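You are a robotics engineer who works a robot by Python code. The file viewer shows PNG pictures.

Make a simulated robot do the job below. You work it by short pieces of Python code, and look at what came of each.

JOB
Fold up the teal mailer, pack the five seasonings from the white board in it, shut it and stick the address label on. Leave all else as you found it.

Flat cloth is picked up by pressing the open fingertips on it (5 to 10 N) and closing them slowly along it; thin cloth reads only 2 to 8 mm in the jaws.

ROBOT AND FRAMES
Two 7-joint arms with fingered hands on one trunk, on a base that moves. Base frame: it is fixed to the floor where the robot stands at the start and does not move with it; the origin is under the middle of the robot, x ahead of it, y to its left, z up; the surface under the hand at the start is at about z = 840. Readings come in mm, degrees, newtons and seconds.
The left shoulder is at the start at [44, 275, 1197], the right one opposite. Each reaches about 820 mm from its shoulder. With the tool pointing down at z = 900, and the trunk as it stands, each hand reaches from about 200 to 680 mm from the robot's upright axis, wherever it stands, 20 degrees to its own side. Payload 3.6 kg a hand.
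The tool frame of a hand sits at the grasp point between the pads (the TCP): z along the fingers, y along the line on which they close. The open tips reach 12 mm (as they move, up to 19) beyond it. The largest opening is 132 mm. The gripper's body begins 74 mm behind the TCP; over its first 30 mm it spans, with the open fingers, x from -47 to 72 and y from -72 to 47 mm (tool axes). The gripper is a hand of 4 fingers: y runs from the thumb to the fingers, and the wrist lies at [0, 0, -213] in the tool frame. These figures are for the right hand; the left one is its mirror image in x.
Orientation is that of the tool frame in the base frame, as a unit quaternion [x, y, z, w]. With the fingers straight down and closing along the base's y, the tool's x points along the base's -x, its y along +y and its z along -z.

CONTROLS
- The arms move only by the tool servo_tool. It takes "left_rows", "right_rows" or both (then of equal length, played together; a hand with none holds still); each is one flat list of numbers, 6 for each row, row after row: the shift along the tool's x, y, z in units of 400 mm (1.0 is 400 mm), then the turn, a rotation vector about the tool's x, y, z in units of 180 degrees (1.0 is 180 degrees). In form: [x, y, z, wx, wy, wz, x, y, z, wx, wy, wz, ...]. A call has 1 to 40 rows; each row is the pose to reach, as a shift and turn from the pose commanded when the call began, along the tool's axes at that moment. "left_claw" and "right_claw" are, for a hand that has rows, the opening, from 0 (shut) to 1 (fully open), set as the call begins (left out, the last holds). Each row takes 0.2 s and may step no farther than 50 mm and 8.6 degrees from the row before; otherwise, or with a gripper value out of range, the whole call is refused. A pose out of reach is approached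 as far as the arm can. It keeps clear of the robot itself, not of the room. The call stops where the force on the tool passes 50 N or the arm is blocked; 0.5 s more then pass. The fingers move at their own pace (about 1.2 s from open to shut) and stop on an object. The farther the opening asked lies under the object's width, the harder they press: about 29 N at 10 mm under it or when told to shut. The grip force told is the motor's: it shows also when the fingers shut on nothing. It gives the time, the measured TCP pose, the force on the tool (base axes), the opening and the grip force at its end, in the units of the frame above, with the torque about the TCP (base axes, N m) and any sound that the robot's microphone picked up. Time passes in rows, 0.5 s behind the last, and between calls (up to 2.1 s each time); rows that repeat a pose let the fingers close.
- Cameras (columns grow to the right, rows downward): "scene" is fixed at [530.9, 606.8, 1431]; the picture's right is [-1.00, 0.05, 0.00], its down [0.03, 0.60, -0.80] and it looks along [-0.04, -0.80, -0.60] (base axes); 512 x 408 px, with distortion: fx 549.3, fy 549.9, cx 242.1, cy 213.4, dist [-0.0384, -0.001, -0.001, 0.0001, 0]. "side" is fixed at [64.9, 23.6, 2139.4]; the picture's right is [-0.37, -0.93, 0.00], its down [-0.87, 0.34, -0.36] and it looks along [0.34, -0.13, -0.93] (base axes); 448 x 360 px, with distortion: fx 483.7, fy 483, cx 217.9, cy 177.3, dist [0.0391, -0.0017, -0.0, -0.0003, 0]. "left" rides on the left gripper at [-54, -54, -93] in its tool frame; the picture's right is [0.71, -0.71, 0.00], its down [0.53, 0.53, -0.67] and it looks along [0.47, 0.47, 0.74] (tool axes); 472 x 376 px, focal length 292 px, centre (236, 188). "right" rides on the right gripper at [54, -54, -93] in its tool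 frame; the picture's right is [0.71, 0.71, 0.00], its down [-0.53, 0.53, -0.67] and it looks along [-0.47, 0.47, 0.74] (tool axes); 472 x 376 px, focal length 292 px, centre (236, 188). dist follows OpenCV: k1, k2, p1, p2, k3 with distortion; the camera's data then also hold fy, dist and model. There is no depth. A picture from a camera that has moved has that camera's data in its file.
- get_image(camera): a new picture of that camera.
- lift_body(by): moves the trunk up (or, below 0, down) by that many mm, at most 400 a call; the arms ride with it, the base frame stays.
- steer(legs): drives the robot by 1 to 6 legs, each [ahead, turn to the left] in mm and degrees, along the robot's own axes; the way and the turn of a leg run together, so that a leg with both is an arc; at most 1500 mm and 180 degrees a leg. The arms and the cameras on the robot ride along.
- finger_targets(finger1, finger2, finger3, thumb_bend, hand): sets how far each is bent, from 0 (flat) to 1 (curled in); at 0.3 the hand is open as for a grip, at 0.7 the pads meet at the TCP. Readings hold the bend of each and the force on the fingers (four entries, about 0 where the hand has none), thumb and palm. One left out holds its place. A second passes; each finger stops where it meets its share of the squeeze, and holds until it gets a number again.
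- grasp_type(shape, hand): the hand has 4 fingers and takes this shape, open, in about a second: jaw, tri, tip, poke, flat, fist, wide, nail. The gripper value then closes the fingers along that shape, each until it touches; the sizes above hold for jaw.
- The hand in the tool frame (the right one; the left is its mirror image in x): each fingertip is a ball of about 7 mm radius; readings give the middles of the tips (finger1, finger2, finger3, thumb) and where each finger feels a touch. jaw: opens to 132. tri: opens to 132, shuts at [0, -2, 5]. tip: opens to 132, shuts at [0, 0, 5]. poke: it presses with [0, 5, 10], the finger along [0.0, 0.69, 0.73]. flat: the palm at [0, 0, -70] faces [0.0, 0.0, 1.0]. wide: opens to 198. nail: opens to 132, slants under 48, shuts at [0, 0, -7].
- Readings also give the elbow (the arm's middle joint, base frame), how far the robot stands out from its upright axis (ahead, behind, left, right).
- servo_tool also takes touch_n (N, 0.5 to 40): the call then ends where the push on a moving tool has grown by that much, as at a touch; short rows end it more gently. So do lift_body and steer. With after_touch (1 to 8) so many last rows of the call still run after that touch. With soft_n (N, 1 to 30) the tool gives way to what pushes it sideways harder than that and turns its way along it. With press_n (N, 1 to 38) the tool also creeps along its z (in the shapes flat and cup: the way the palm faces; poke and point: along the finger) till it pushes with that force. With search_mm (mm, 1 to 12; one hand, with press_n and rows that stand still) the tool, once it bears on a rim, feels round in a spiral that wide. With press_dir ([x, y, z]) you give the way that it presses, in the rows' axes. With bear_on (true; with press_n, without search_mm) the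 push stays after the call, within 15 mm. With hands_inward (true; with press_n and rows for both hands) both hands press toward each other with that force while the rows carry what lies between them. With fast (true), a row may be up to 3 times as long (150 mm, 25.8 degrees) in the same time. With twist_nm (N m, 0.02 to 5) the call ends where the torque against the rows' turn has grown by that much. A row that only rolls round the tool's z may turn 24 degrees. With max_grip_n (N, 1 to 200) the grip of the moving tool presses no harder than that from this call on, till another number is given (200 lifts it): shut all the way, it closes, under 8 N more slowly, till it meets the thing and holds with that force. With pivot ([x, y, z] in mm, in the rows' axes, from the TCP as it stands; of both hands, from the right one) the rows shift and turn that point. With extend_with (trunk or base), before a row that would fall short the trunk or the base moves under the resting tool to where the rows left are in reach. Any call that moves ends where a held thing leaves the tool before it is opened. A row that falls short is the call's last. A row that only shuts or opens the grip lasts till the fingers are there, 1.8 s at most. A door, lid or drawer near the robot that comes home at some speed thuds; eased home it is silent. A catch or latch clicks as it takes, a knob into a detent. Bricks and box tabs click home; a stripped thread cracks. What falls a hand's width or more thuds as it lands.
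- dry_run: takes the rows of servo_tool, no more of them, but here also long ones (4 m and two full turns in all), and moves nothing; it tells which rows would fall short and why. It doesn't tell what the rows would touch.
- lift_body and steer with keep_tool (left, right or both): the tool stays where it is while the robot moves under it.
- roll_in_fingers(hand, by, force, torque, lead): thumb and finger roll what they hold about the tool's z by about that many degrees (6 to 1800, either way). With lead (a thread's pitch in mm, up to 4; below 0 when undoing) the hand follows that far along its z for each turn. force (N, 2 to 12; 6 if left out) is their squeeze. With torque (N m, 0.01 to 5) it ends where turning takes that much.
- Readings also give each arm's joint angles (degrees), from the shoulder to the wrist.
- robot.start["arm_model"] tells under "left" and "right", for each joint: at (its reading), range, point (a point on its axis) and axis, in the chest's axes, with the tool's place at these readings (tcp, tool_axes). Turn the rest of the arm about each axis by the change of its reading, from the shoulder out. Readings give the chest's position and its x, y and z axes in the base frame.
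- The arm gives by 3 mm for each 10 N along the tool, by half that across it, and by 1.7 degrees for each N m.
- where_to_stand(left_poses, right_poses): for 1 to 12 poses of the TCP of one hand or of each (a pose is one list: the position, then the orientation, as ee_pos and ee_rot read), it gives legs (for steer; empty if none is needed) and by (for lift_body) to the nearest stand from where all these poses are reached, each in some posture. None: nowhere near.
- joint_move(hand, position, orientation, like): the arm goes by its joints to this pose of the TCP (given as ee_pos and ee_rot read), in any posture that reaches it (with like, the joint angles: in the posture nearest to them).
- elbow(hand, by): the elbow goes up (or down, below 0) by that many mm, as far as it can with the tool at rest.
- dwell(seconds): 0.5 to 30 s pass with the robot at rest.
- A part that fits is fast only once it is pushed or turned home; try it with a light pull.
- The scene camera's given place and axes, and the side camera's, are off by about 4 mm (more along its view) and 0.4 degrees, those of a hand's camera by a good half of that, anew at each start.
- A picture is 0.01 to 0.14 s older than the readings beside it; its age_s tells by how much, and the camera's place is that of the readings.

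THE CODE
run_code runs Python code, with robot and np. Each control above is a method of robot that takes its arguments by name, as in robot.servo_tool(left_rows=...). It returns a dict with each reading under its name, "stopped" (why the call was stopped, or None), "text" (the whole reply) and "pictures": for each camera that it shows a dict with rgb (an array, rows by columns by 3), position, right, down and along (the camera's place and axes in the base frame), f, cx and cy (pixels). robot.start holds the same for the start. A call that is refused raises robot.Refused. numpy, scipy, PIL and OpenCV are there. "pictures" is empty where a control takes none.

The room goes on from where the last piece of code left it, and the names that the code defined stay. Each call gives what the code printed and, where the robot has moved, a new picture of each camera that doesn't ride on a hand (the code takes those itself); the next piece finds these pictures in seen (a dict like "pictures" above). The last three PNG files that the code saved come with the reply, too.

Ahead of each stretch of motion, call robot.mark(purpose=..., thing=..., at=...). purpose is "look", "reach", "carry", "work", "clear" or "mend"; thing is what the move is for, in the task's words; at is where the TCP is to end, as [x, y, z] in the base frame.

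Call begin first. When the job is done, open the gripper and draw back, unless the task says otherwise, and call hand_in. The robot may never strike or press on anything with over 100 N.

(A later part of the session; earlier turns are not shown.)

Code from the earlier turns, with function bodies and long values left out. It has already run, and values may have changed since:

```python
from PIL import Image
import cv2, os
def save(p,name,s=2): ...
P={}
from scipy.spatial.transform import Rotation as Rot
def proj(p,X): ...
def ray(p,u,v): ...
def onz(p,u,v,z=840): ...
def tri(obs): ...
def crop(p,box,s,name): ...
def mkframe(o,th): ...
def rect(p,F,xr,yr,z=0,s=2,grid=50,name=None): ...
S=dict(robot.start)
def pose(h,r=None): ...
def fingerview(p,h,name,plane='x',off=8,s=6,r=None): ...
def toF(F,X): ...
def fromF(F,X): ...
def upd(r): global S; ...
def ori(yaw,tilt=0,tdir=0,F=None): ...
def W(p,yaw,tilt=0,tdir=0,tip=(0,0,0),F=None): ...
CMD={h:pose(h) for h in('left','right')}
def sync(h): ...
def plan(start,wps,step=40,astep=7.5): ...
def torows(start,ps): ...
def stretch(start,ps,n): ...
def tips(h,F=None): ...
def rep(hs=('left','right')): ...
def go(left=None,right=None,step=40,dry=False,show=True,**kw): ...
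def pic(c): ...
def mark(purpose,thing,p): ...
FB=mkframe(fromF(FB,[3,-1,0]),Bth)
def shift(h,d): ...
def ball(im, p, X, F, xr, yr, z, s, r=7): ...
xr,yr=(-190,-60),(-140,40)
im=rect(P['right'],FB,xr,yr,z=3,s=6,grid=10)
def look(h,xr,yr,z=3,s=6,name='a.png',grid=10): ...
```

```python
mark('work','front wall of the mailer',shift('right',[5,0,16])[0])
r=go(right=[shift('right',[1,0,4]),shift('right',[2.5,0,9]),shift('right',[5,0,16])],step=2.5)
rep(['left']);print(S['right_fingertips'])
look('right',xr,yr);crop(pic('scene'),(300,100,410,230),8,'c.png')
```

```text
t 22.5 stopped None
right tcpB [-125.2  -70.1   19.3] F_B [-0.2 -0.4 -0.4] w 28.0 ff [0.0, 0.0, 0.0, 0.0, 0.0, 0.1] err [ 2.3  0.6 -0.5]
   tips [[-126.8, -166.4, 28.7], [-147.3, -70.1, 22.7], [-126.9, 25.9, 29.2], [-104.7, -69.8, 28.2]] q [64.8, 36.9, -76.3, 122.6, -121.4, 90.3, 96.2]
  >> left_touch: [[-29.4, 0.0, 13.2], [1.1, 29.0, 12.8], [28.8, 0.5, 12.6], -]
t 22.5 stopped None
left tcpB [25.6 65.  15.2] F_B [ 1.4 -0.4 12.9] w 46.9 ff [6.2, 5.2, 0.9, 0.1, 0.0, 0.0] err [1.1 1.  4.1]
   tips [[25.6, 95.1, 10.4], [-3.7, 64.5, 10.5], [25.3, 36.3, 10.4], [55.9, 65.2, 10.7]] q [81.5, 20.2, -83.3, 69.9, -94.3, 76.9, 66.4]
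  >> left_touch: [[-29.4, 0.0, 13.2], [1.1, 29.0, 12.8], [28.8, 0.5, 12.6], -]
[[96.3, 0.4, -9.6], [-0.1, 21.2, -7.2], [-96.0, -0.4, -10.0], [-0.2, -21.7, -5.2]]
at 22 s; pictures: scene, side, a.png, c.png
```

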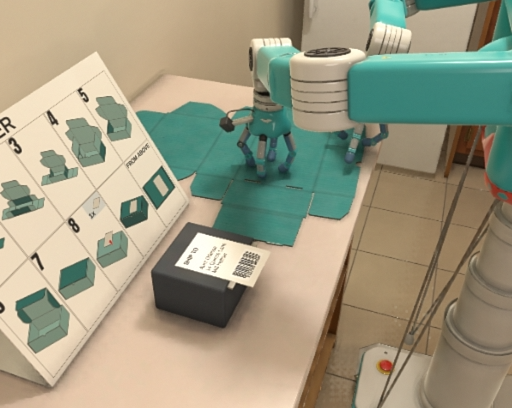

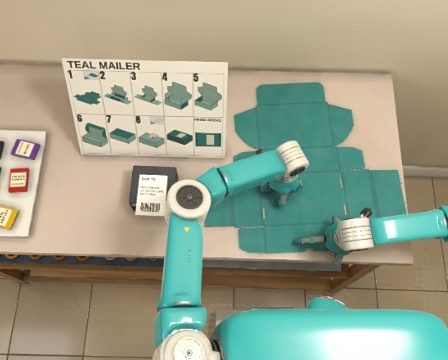

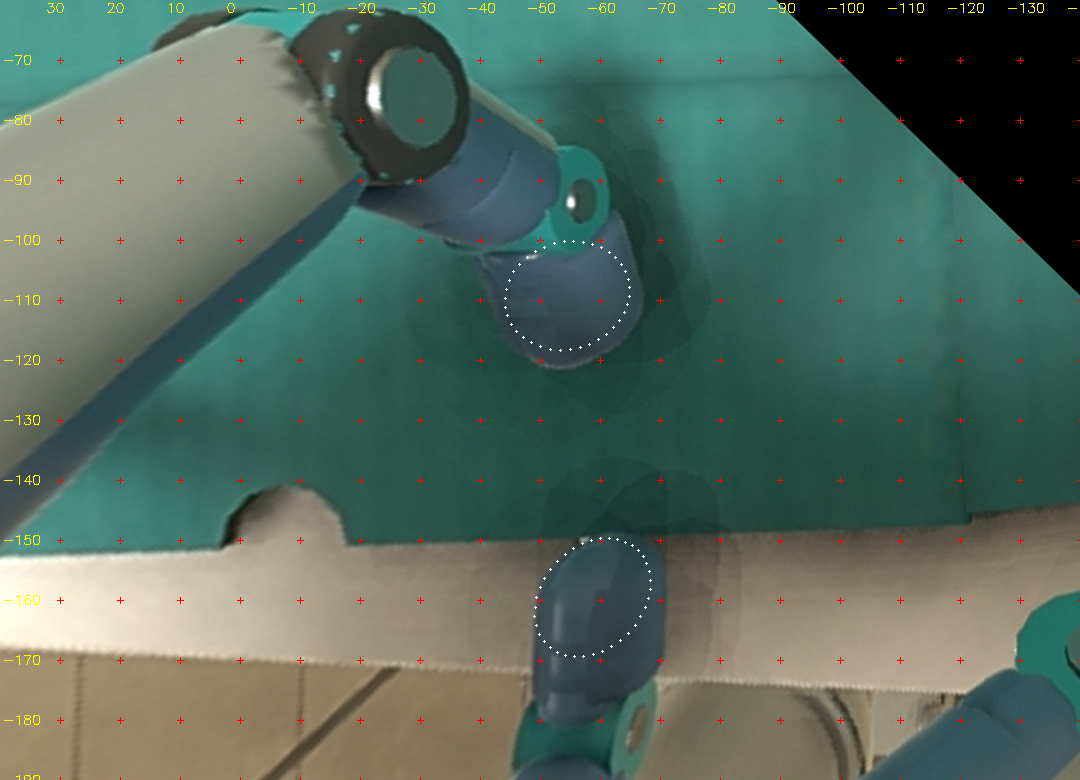

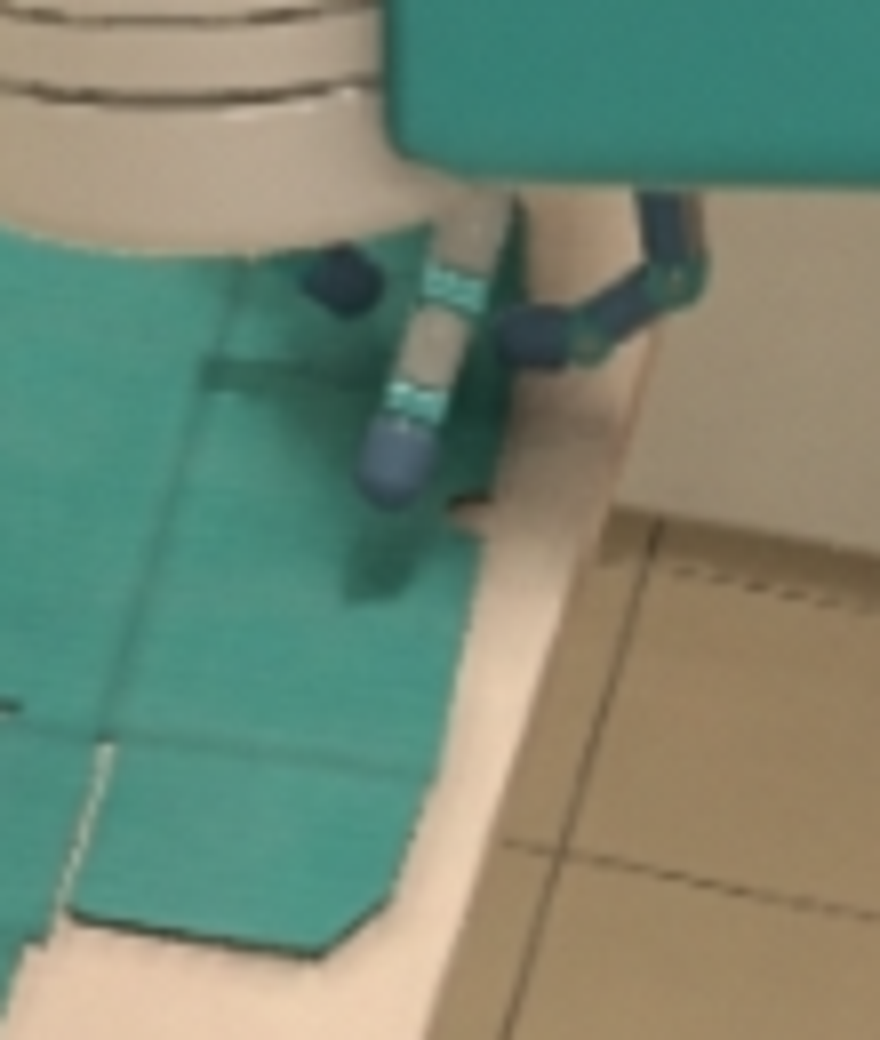

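```python
def cropg(p,box,s,name,g=0.6):
    a=(255*(np.asarray(p['rgb'])/255.)**g).astype(np.uint8)
    im=Image.fromarray(a).crop(box); im=im.resize((im.width*s,im.height*s),Image.BICUBIC); im.save(name)
cropg(P['right'],(180,130,320,250),9,'a.png')
pic('left');cropg(P['left'],(0,0,472,376),3,'b.png')
```

```text
at 22 s; pictures: a.png, b.png
```

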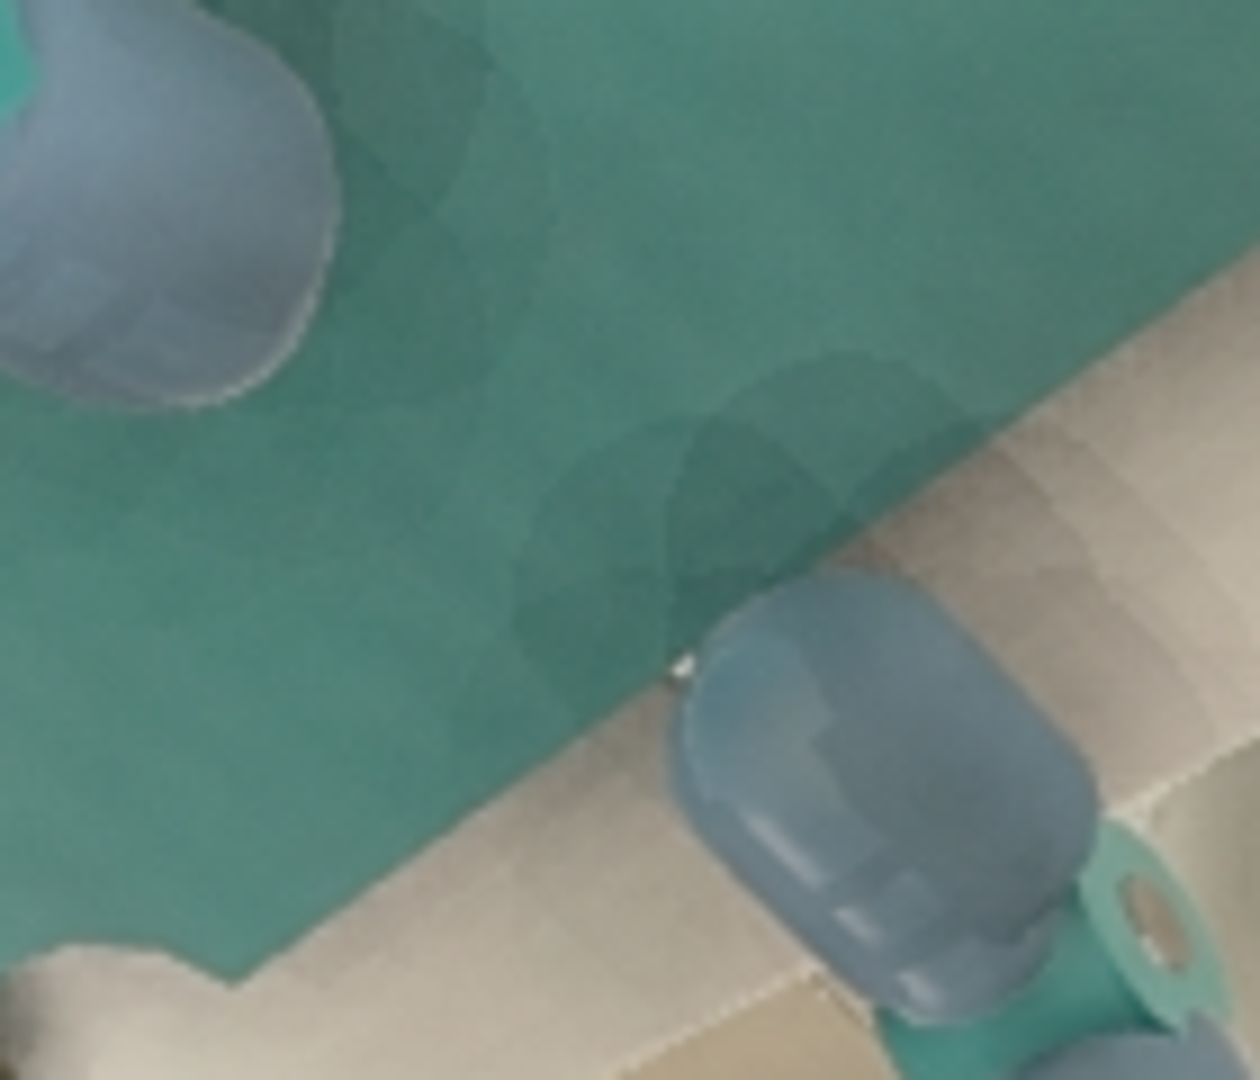

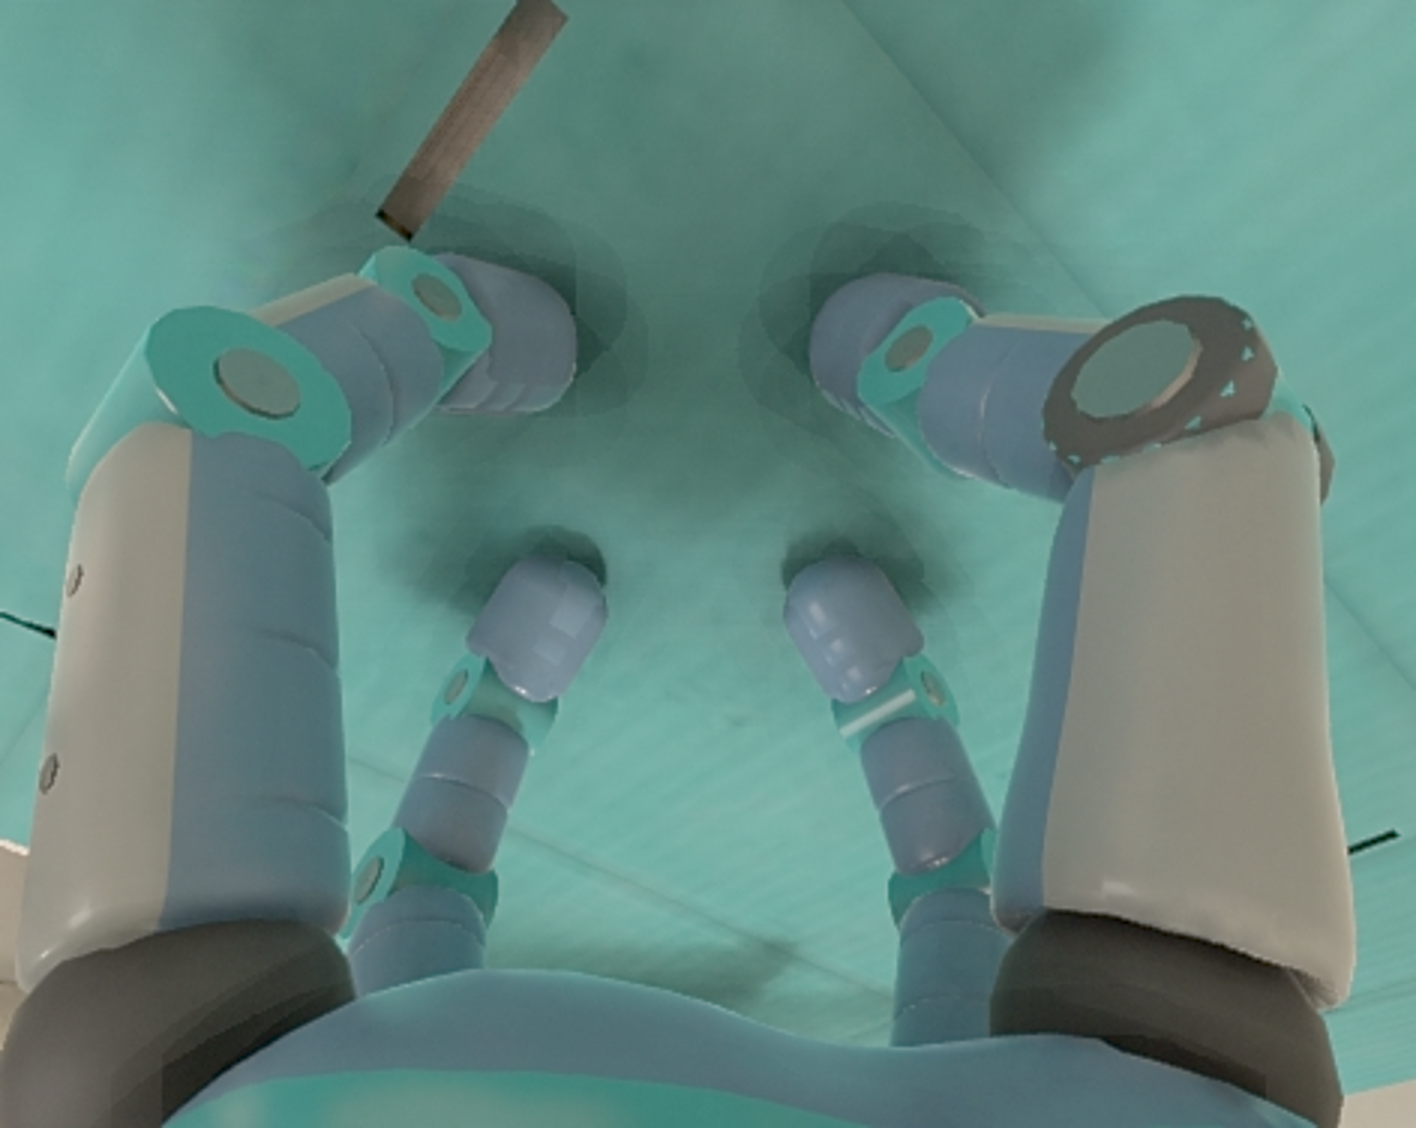

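```python
FB0=FB
def subF(F,dx,dy,dth):
    return mkframe(fromF(F,[dx,dy,0]),np.arctan2(F[1][1,0],F[1][0,0])+np.radians(dth))
HX,HY=75.5,120
def child(fr,org,u,v,ang):
    """panel frame: origin, u (away from hinge), v (along hinge), n (inner face normal); org,u,v in parent's (u,v) coords"""
    o,U,V,N=fr; o2=o+org[0]*U+org[1]*V; U2=u[0]*U+u[1]*V; V2=v[0]*U+v[1]*V; a=np.radians(ang)
    return (o2,np.cos(a)*U2+np.sin(a)*N,V2,np.cos(a)*N-np.sin(a)*U2)
EAR=[(0,3),(69,3),(72,6),(72,59),(48,70),(0,73)]
DUST=[(0,3),(15,10),(45,35),(69,65),(69,117),(0,140)]
def boxmodel(A):
    g=lambda k:A.get(k,0); M={}
    base=(np.array([0,0,1.5]),np.array([1.,0,0]),np.array([0,1.,0]),np.array([0,0,1.]))
    M['base']=(base,[(-HX,-HY),(HX,-HY),(HX,HY),(-HX,HY)])
    for n,sx,L in(('F',-1,75.5),('K',1,76.5)):
        w=child(base,(sx*HX,0),(sx,0),(0,1),g(n)); M[n]=(w,[(0,-117),(L,-117),(L,117),(0,117)])
        for m,sy in(('L',1),('R',-1)):
            M['e'+n+m]=(child(w,(0,sy*117),(0,sy),(1,0),g('e'+n+m)),EAR)
    lid=child(M['K'][0],(76.5,0),(1,0),(0,1),g('lid')); M['lid']=(lid,[(0,-110),(147,-110),(147,110),(0,110)])
    M['tuck']=(child(lid,(147,0),(1,0),(0,1),g('tuck')),[(0,-104),(52,-104),(65,-98),(70,-85),(70,85),(65,98),(52,104),(0,104)])
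    for m,sy in(('L',1),('R',-1)):
        M['d'+m]=(child(lid,(0,sy*110),(0,sy),(1,0),g('d'+m)),DUST)
        s=child(base,(0,sy*HY),(0,sy),(1,0),g('s'+m)); M['s'+m]=(s,[(0,-75.5),(78,-75.5),(78,75.5),(0,75.5)])
        r_=child(s,(78,0),(1,0),(0,1),g('r'+m)); M['r'+m]=(r_,[(0,-72),(9,-72),(9,72),(0,72)])
        M['i'+m]=(child(r_,(9,0),(1,0),(0,1),g('i'+m)),[(0,-72),(74,-69.5),(74,69.5),(0,72)])
    return M
def polys(A):
    return {k:np.array([f[0]+u*f[1]+v*f[2] for u,v in pl]) for k,(f,pl) in boxmodel(A).items()}
def overlay(p,F,A,name,box=None,s=4,g=0.8,keys=None):
    a=(255*(np.asarray(p['rgb'])/255.)**g).astype(np.uint8)
    box=box or (0,0,a.shape[1],a.shape[0])
    im=Image.fromarray(a).crop(box); im=np.ascontiguousarray(np.array(im.resize((im.width*s,im.height*s),Image.BICUBIC)))
    for k,pl in polys(A).items():
        if keys and k not in keys: continue
        for i in range(len(pl)):
            Q=fromF(F,np.linspace(pl[i],pl[(i+1)%len(pl)],max(2,int(np.linalg.norm(pl[i]-pl[(i+1)%len(pl)])/4))))
            ok=((Q-p['position'])@p['along'])>10
            for q in (proj(p,Q[ok])+0.5*PIX-box[:2])*s:
                if np.all(np.abs(q)<1e4): cv2.circle(im,(int(q[0]),int(q[1])),1,(255,40,40),-1)
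    Image.fromarray(im).save(name)
PIX=0
FB=subF(FB0,0.5,-1,2.2)
overlay(pic('side'),FB,{},'a.png',(190,70,420,270),6)
overlay(pic('scene'),FB,{},'b.png',(130,80,400,260),5)
overlay(P['left'],FB,{},'c.png',None,2)
```

```text
at 22 s; pictures: a.png, b.png, c.png
```

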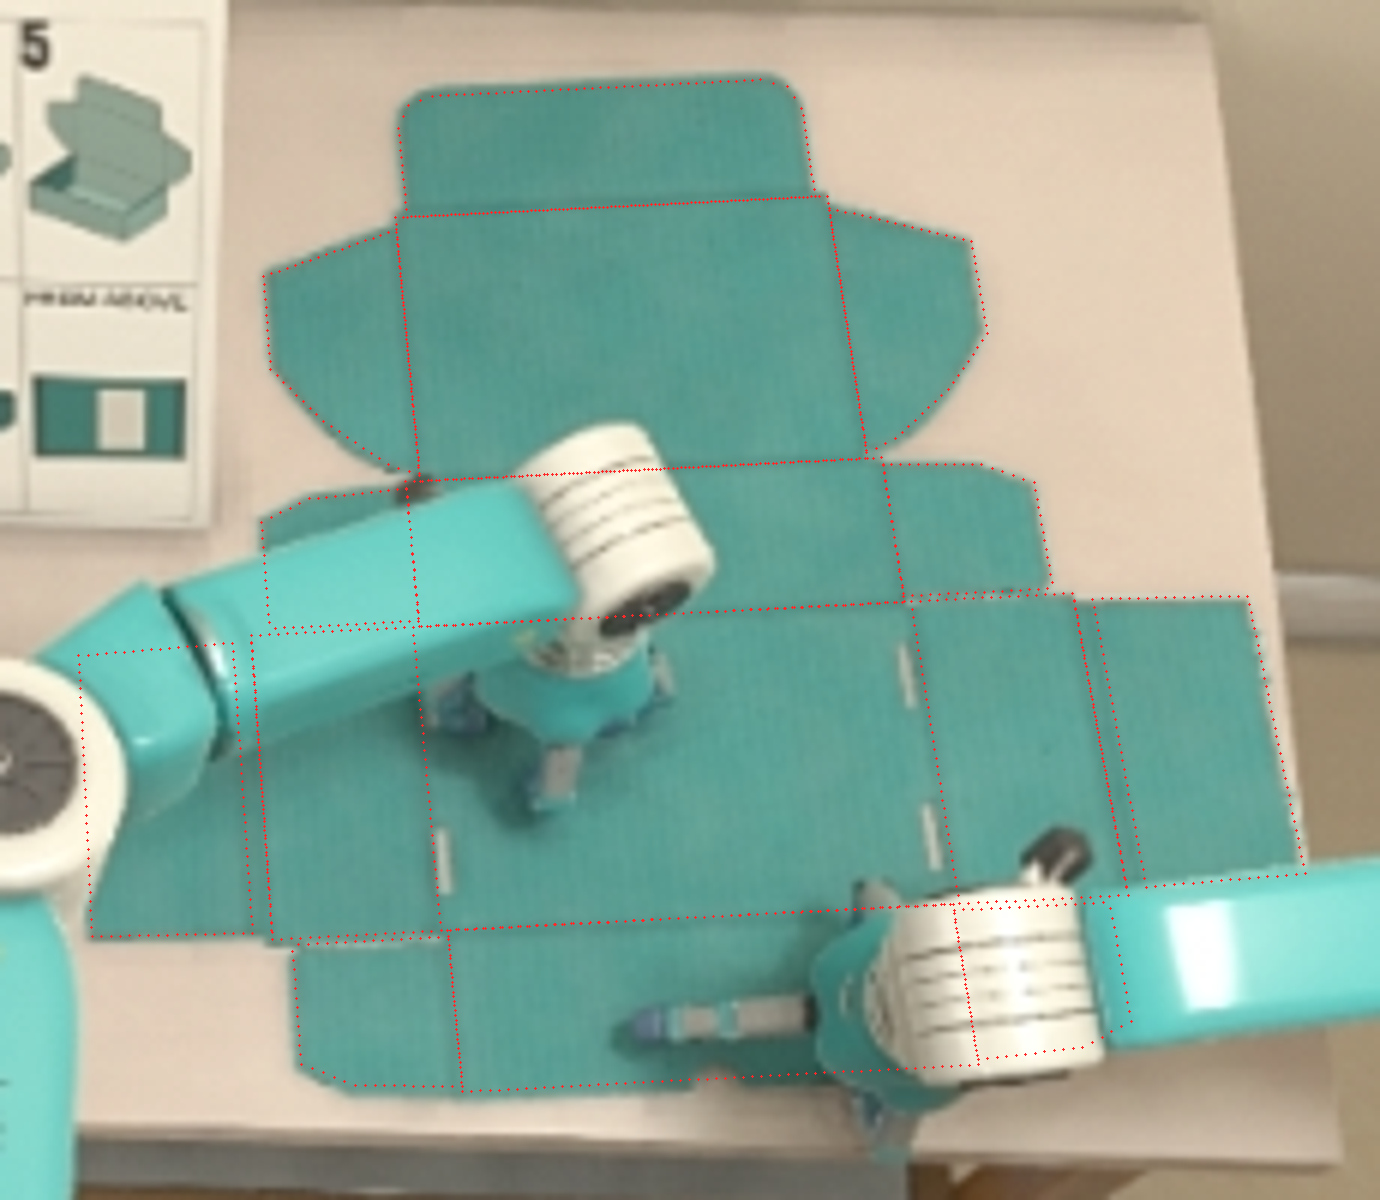

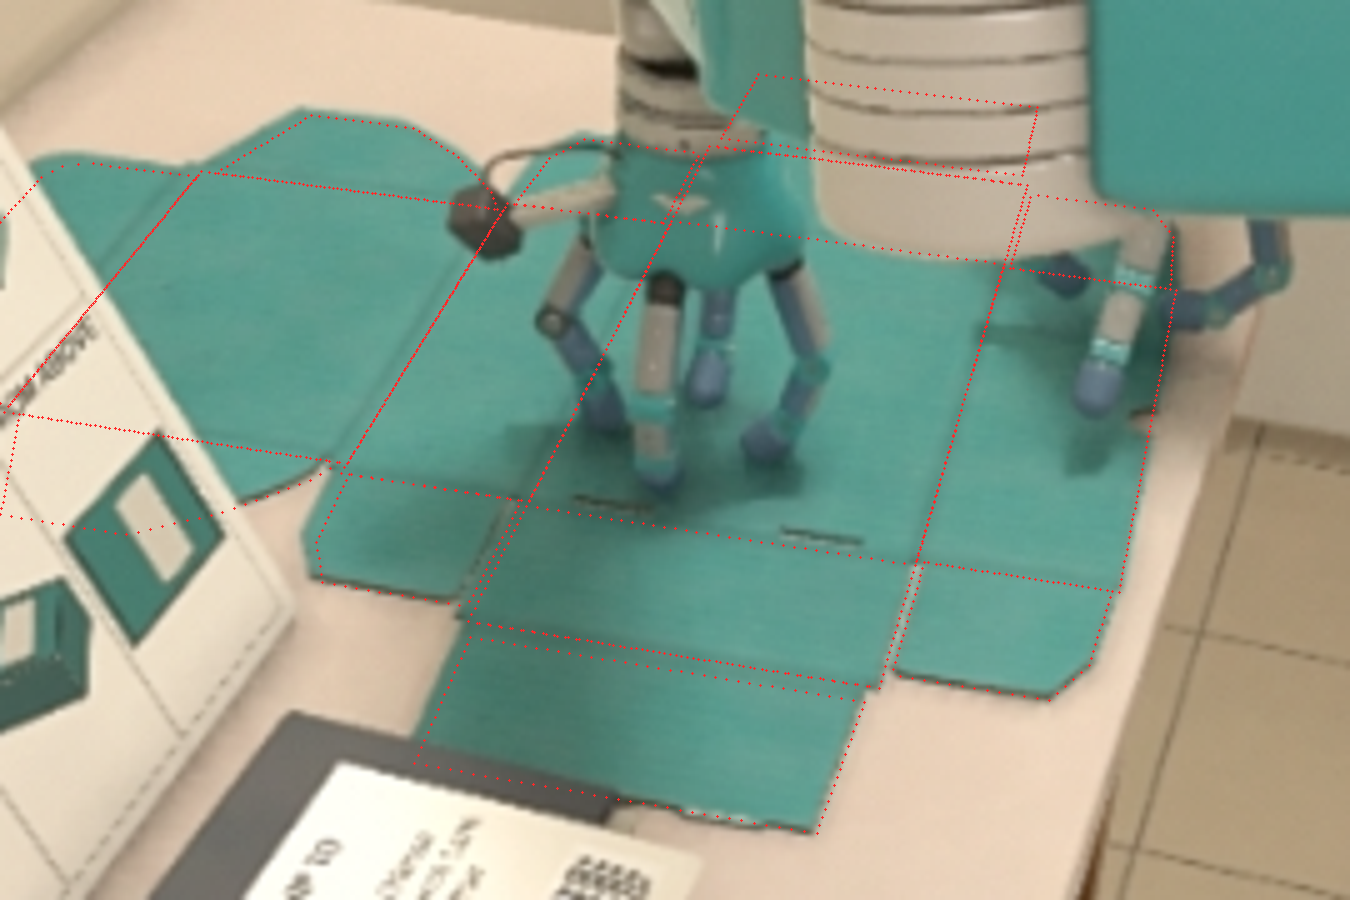

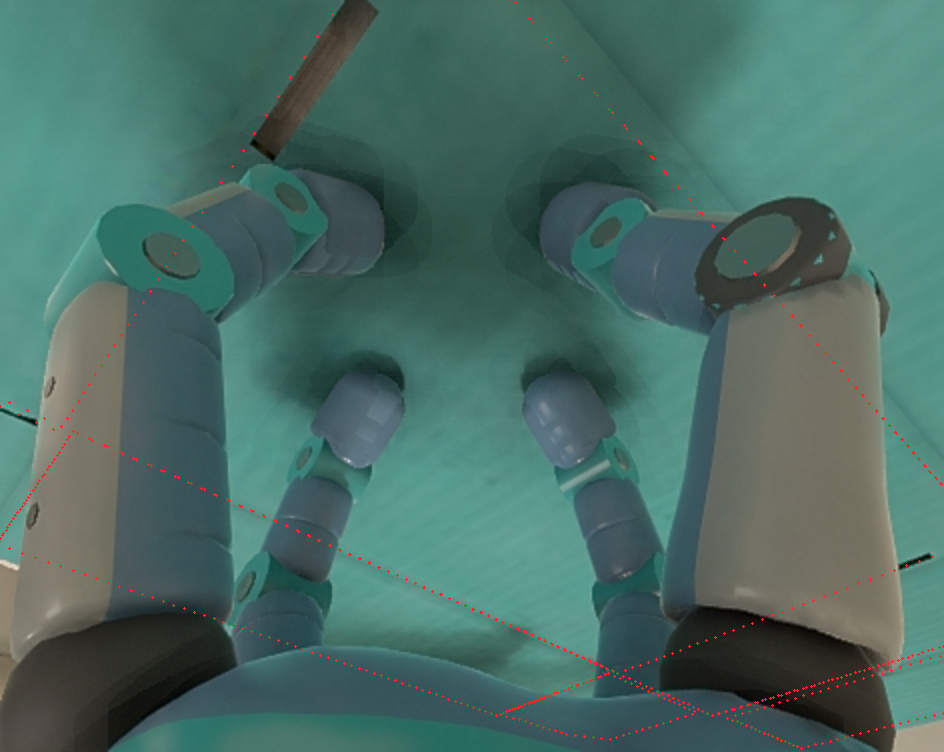

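```python
HIST=[]
def pic(c):
    P[c]=robot.get_image(camera=c)['pictures'][c]; HIST.append((S['time'],c,P[c],pose(c) if c in('left','right') else None,FB)); return P[c]
F2=subF(FB0,-28,-97,-17)
sync('left')
Rw=[W([-135,-110,60],215,12,180,F=FB0),W([-190,-110,60],300,15,200,F=F2),W([-190,-90,35],360,18,195,F=F2)]
Lw=[W([22,62,27],185),W([0,45,24],225),W([0,45,18],225)]
go(left=Lw,right=Rw,dry=True)
go(right=Rw+[W([-185,-90,-8],360,18,195,F=F2)],dry=True)
go(left=Lw+[W([0,45,15],225,F=F2)],dry=True)
```

```text
24 rows right hand would fall short: row 11, 12, 13, 14, 15, 16, 17, 18, 19, 20, 21, 22, 23, 24 (row 11: joint 4, 6 at its end (1 is at the shoulder); short by 11.0 mm and 6.0 degrees; the last pose is in reach with the trunk moved by 50.0 mm; with extend_with the robot looks for a place from which the rows are in reach)
left fingertips at the last pose, as now bent (base frame): [[387.0, -294.0, 847.0], [374.0, -334.0, 847.0], [413.0, -347.0, 847.0], [427.0, -307.0, 847.0]]
right fingertips at the last pose, as now bent (base frame): [[178.0, -321.0, 891.0], [137.0, -411.0, 887.0], [62.0, -474.0, 876.0], [106.0, -386.0, 873.0]]
26 rows right hand would fall short: row 11, 12, 13, 14, 15, 16, 17, 18, 19, 20, 21, 22, 23, 24, 25, 26 (row 11: joint 4, 6 at its end (1 is at the shoulder); short by 11.0 mm and 6.0 degrees; another posture of the arm reaches the last pose; with extend_with the robot looks for a place from which the rows are in reach)
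right fingertips at the last pose, as now bent (base frame): [[182.0, -325.0, 848.0], [141.0, -414.0, 844.0], [66.0, -477.0, 833.0], [110.0, -389.0, 830.0]]
11 rows every row is in reach
left fingertips at the last pose, as now bent (base frame): [[349.0, -378.0, 844.0], [324.0, -411.0, 844.0], [356.0, -436.0, 844.0], [382.0, -404.0, 844.0]]
at 22 s; pictures: scene, side
```

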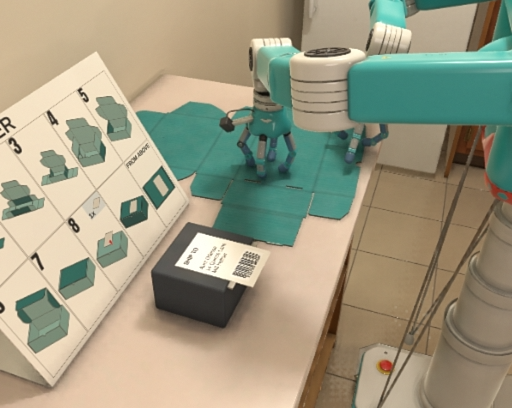

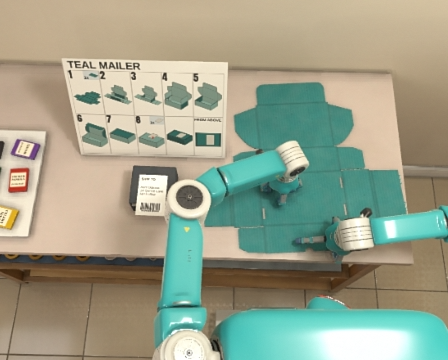

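```python
mark('reach','front wall of the mailer',W([-190,-90,35],360,18,195,F=F2)[0])
r=upd(robot.lift_body(by=70,keep_tool='left')); sync('left');sync('right'); rep(); print(S['chest position'],S['chest axes'])
Rw=[W([-140,-115,70],230,12,190,F=FB0),W([-190,-105,50],310,15,200,F=F2),W([-190,-90,35],360,18,195,F=F2)]
go(left=Lw,right=Rw,dry=True)
go(right=Rw+[W([-185,-90,-8],360,18,195,F=F2),W([-140,-90,60],360,15,195,F=F2),W([-40,-90,60],360,5,195,F=F2)],dry=True)
```

```text
t 24.3 stopped None
left tcpB [27.7 65.1 14.8] F_B [ 1.3  1.4 13.2] w 47.5 ff [2.0, 5.0, 5.2, 0.1, 0.2, 0.0] err [0. 0. 0.]
   tips [[28.9, 94.2, 9.6], [-1.5, 65.9, 10.2], [26.2, 36.5, 10.2], [58.0, 64.1, 10.3]] q [75.0, 14.7, -86.4, 60.4, -97.3, 70.7, 61.9]
right tcpB [-128.1  -65.    88.5] F_B [ 0.5  0.3 -0.7] w 28.0 ff [0.0, 0.0, 0.0, 0.0, 0.0, 0.0] err [0. 0. 0.]
   tips [[-133.4, -161.2, 97.9], [-150.2, -64.1, 91.9], [-126.1, 31.0, 98.4], [-107.6, -65.5, 97.4]] q [56.5, 34.2, -68.5, 121.8, -125.2, 97.3, 90.9]
  >> left_touch: [[-27.7, 0.1, 11.8], [-1.4, 29.3, 12.2], [29.5, 0.5, 11.7], -]
[-40.1, -164.3, 1241.6] [[0.9314, -0.364, -0.007], [0.364, 0.9314, -0.0002], [0.0066, -0.0024, 1.0]]
23 rows every row is in reach
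left fingertips at the last pose, as now bent (base frame): [[387.0, -295.0, 848.0], [373.0, -334.0, 848.0], [413.0, -347.0, 848.0], [427.0, -307.0, 848.0]]
right fingertips at the last pose, as now bent (base frame): [[176.0, -320.0, 892.0], [135.0, -409.0, 887.0], [60.0, -473.0, 876.0], [103.0, -385.0, 874.0]]
31 rows every row is in reach
right fingertips at the last pose, as now bent (base frame): [[297.0, -414.0, 912.0], [255.0, -502.0, 908.0], [180.0, -565.0, 907.0], [222.0, -477.0, 904.0]]
at 24 s; pictures: scene, side
```

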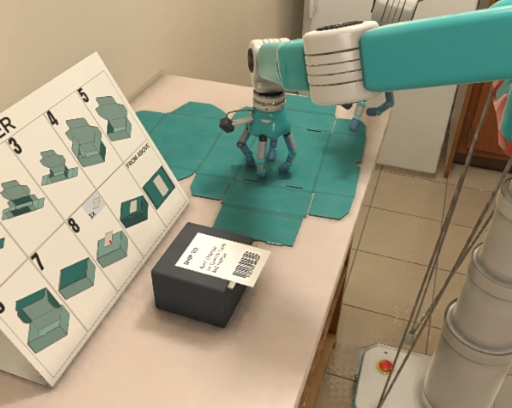

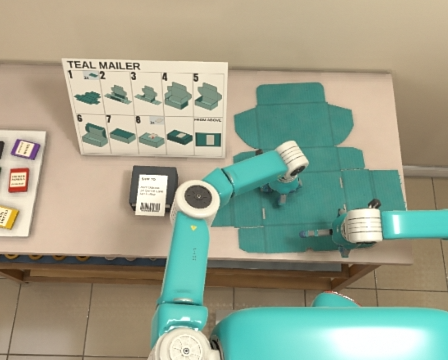

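```python
def sync(h):
    p,R=pose(h); f=R.T@np.array(S[h+'_contact_force'])
    if np.linalg.norm(f)<2: f=f*0
    CMD[h]=(p-R@(f*[.15,.15,.3]),R)
def go(left=None,right=None,step=40,dry=False,show=True,pad=False,astep=7.5,**kw):
    ps={}
    for h,w in(('left',left),('right',right)):
        if w is not None: ps[h]=plan(CMD[h],w,step,astep)
    n=max(len(v) for v in ps.values())
    for h in ps: ps[h]=ps[h]+[ps[h][-1]]*(n-len(ps[h])) if pad else stretch(CMD[h],ps[h],n)
    if dry:
        r=robot.dry_run(**{h+'_rows':torows(CMD[h],ps[h][:40] if n<=40 else stretch(CMD[h],ps[h],40)) for h in ps}); print(n,'rows',r['text'].split('\n')[0], [l for l in r['text'].split('\n')[1:] if 'fingertips' not in l]); return r
    nch=int(np.ceil(n/40)); ch=int(np.ceil(n/nch))
    for i in range(0,n,ch):
        r=upd(robot.servo_tool(**{h+'_rows':torows(CMD[h],ps[h][i:i+ch]) for h in ps},**kw))
        for h in ps:
            tgt=ps[h][i:i+ch][-1]
            if r['stopped'] or 'press_n' in kw or 'soft_n' in kw or np.linalg.norm(pose(h)[0]-tgt[0])>9: sync(h)
            else: CMD[h]=tgt
        if r['stopped']: break
    if show: rep(ps.keys())
    return r
def rep(hs=('left','right')):
    print('t',S['time'],'stopped',S['stopped'])
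    for h in hs:
        p,R=pose(h)
        print(h,'tcpB',toF(FB,p),'F_B',np.array(S[h+'_contact_force'])@FB[1],'w',S[h+'_grip_width'],'ff',S[h+'_finger forces'],'err',toF(FB,p)-toF(FB,CMD[h][0]),'roterr',np.degrees(Rot.from_matrix(R@CMD[h][1].T).as_rotvec()@FB[1]))
        print('   tips',np.round(tips(h),1).tolist(),'q',S[h+'_joint angles'])
    for l in S['text'].split('\n'):
        if any(k in l.lower() for k in('sound','click','thud','short','heard')) or any(l.startswith(h+'_touch') for h in hs): print('  >>',l)
sync('left')
Lw=[W([26,64,26],182),W([0,45,25],225),W([0,45,19],225)]
mark('reach','base of the mailer',Lw[-1][0])
go(left=Lw,right=Rw,pad=True,astep=8.3,left_claw=0.74)
go(left=[CMD['left']]*3,press_n=9)
L3=W([0,45,toF(FB,CMD['left'][0])[2]],225,F=F2)
mark('work','slide the mailer over the table edge',L3[0])
go(left=[L3],step=15,press_n=9,bear_on=True)
overlay(pic('side'),F2,{},'a.png',(210,70,448,290),5)
overlay(pic('scene'),F2,{},'b.png',(130,60,400,260),5)
```

```text
t 28.1 stopped None
left tcpB [-0.5 45.5 16.9] F_B [-0.5  0.5 -1. ] w 99.3 ff [0.0, 0.0, 0.1, 0.1, 0.0, 0.0] err [-0.5  0.5 -2.1] roterr [ 0.2  0.2 -0.1]
   tips [[-40.6, 85.9, 12.0], [-39.9, 5.9, 11.9], [39.5, 5.9, 11.2], [38.6, 84.6, 12.0]] q [74.3, 13.7, -85.5, 65.8, -100.3, 72.4, 115.8]
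right tcpB [-242.7 -130.3   49.8] F_B [ 0.1 -0.4 -0.1] w 28.0 ff [0.0, 0.0, 0.1, 0.0, 0.1, 0.0] err [0. 0. 0.] roterr [0. 0. 0.]
   tips [[-156.6, -100.3, 82.2], [-238.2, -150.5, 58.5], [-333.5, -160.2, 36.4], [-250.8, -109.8, 53.0]] q [112.9, 8.9, -143.6, 143.5, -156.7, 51.5, 69.8]
  >> right hand out of reach, approached as far as the arm can: row 14 (row 14: the arm would meet the robot's body; short by 3.0 mm and 2.0 degrees)
t 29.2 stopped None
left tcpB [-0.2 43.6 15.5] F_B [ 1.1 -0.2 10.3] w 97.7 ff [5.3, 0.7, 3.9, 0.0, 0.0, 0.1] err [ 0.2 -0.   3.1] roterr [0. 0. 0.]
   tips [[-40.4, 83.9, 10.3], [-39.5, 3.8, 10.7], [39.9, 4.1, 10.1], [38.8, 82.8, 10.4]] q [74.1, 13.5, -85.5, 65.2, -100.4, 72.1, 115.4]
  >> left_touch: [[-58.0, -0.4, 11.7], [-0.2, 59.8, 12.2], [58.7, -1.3, 12.1], -]
t 31.1 stopped None
left tcpB [-16.3 -48.9  14.4] F_B [-0.3  3.9  8.3] w 98.0 ff [0.1, 5.3, 3.4, 0.1, 0.0, 0.0] err [-0.   0.6  2.5] roterr [0. 0. 0.]
   tips [[-41.1, 2.3, 9.0], [-66.4, -73.2, 8.7], [8.2, -98.2, 9.3], [33.4, -24.6, 9.5]] q [77.7, -6.0, -84.8, 42.0, -97.9, 72.6, 92.5]
  >> left_touch: [-, [0.2, 59.0, 13.2], [58.0, -0.7, 13.3], -]
at 31 s; pictures: scene, side, a.png, b.png
```

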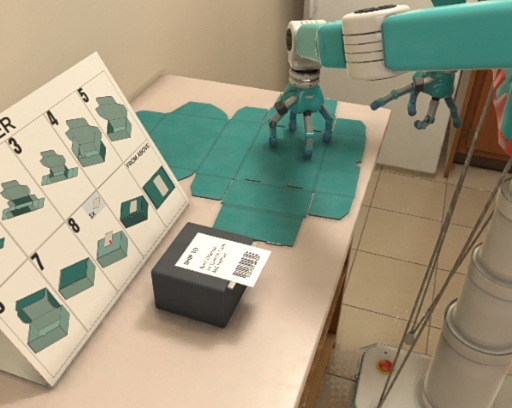

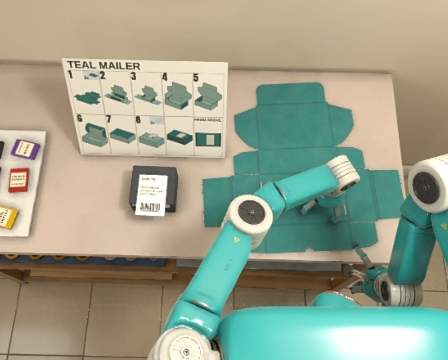

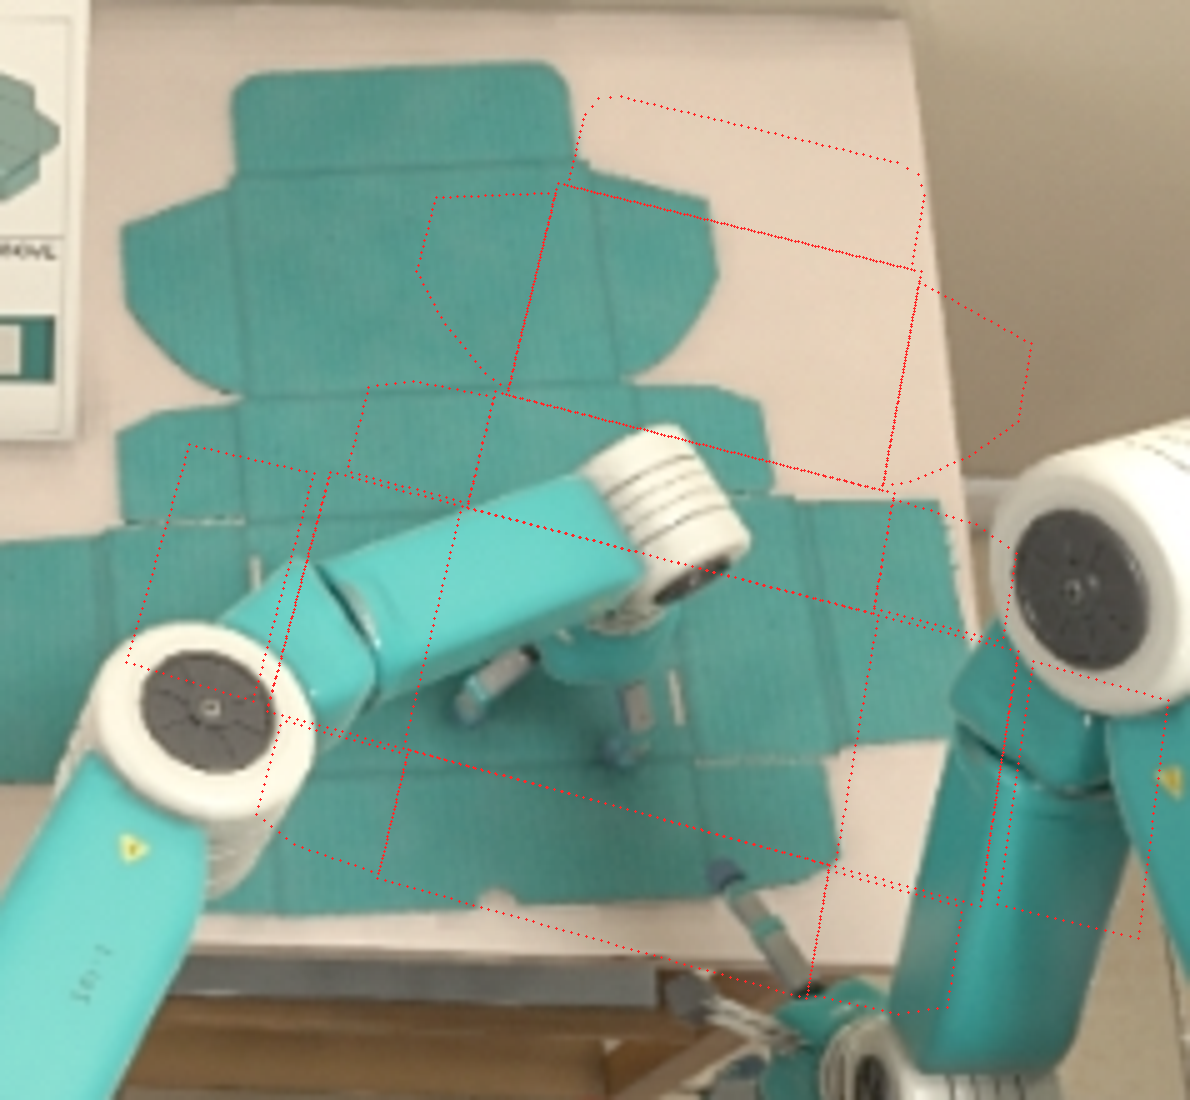

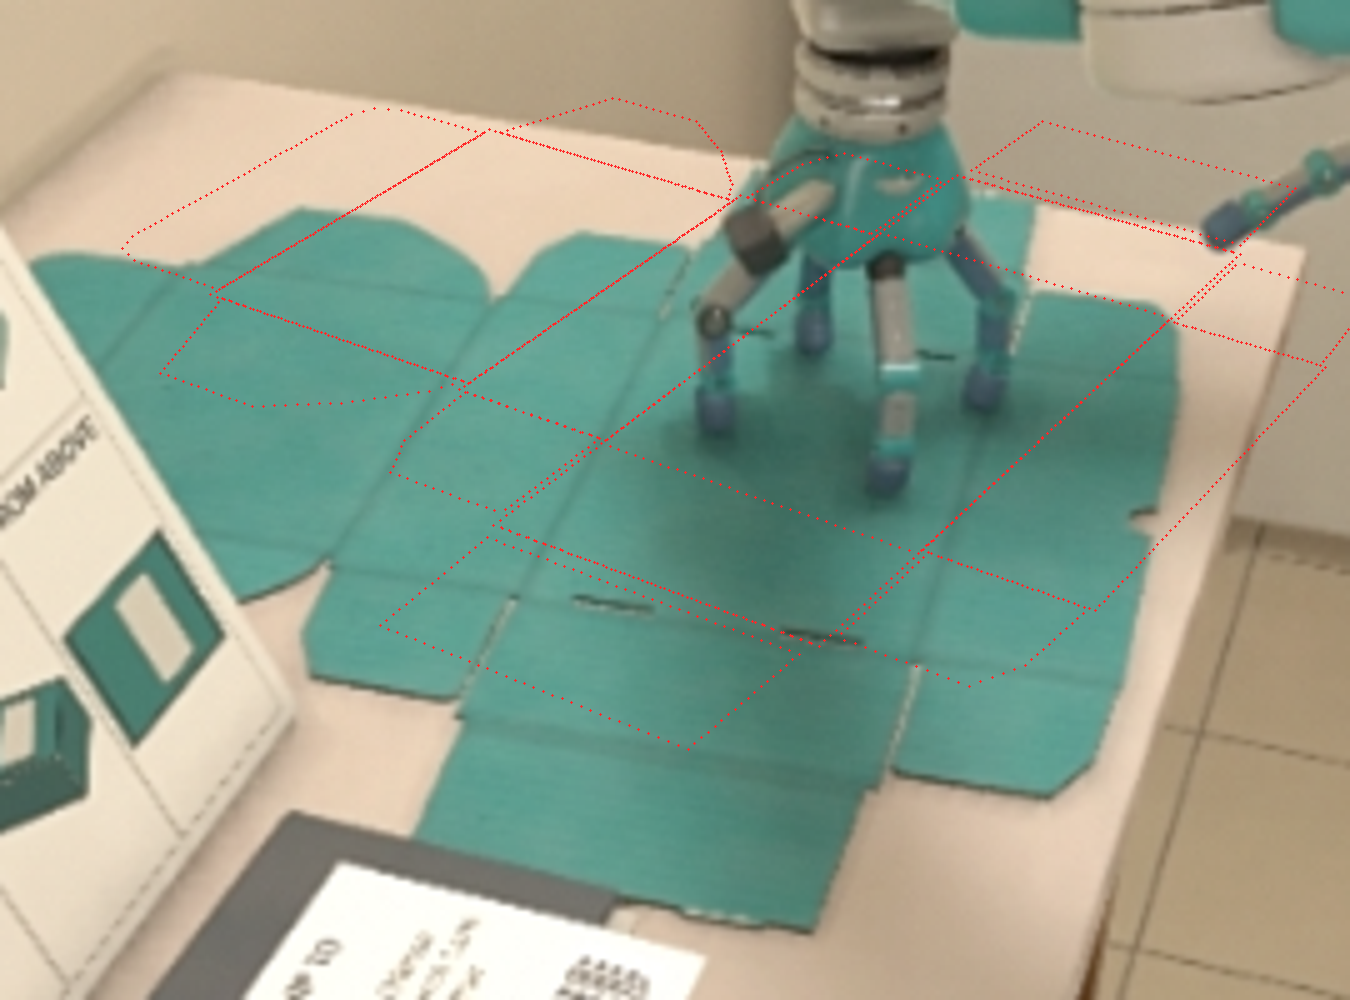

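```python
mark('reach','edge of the mailer',fromF(FB,[85,-245,12]))
r=upd(robot.grasp_type(shape='poke',hand='right'))
print(S['right_fingertips'],S['right_bend'],S['right_grip_width']);rep(['right'])
pic('right');save(P['right'],'a.png');fingerview(P['right'],'right','b.png',off=8)
crop(pic('scene'),(370,50,490,150),8,'c.png')
```

```text
[[17.2, 0.1, -26.7], [0.4, 18.3, -25.7], [-16.6, 0.9, -26.5], [0.3, 2.2, 5.4]] [0.78, 0.76, 0.78, 0.91] 0.0
t 32.7 stopped None
right tcpB [-243.5 -129.2   50.2] F_B [-0.2  1.1  0.5] w 0.0 ff [0.0, 0.0, 0.0, 0.0, 0.0, 0.0] err [-0.8  1.1  0.4] roterr [-0.1 -0.1 -0. ]
   tips [[-234.5, -123.8, 80.2], [-244.1, -146.4, 76.7], [-265.2, -135.2, 71.9], [-241.2, -131.2, 45.2]] q [112.9, 9.0, -143.5, 143.6, -156.5, 51.6, 69.5]
at 33 s; pictures: scene, side, a.png, b.png, c.png
```

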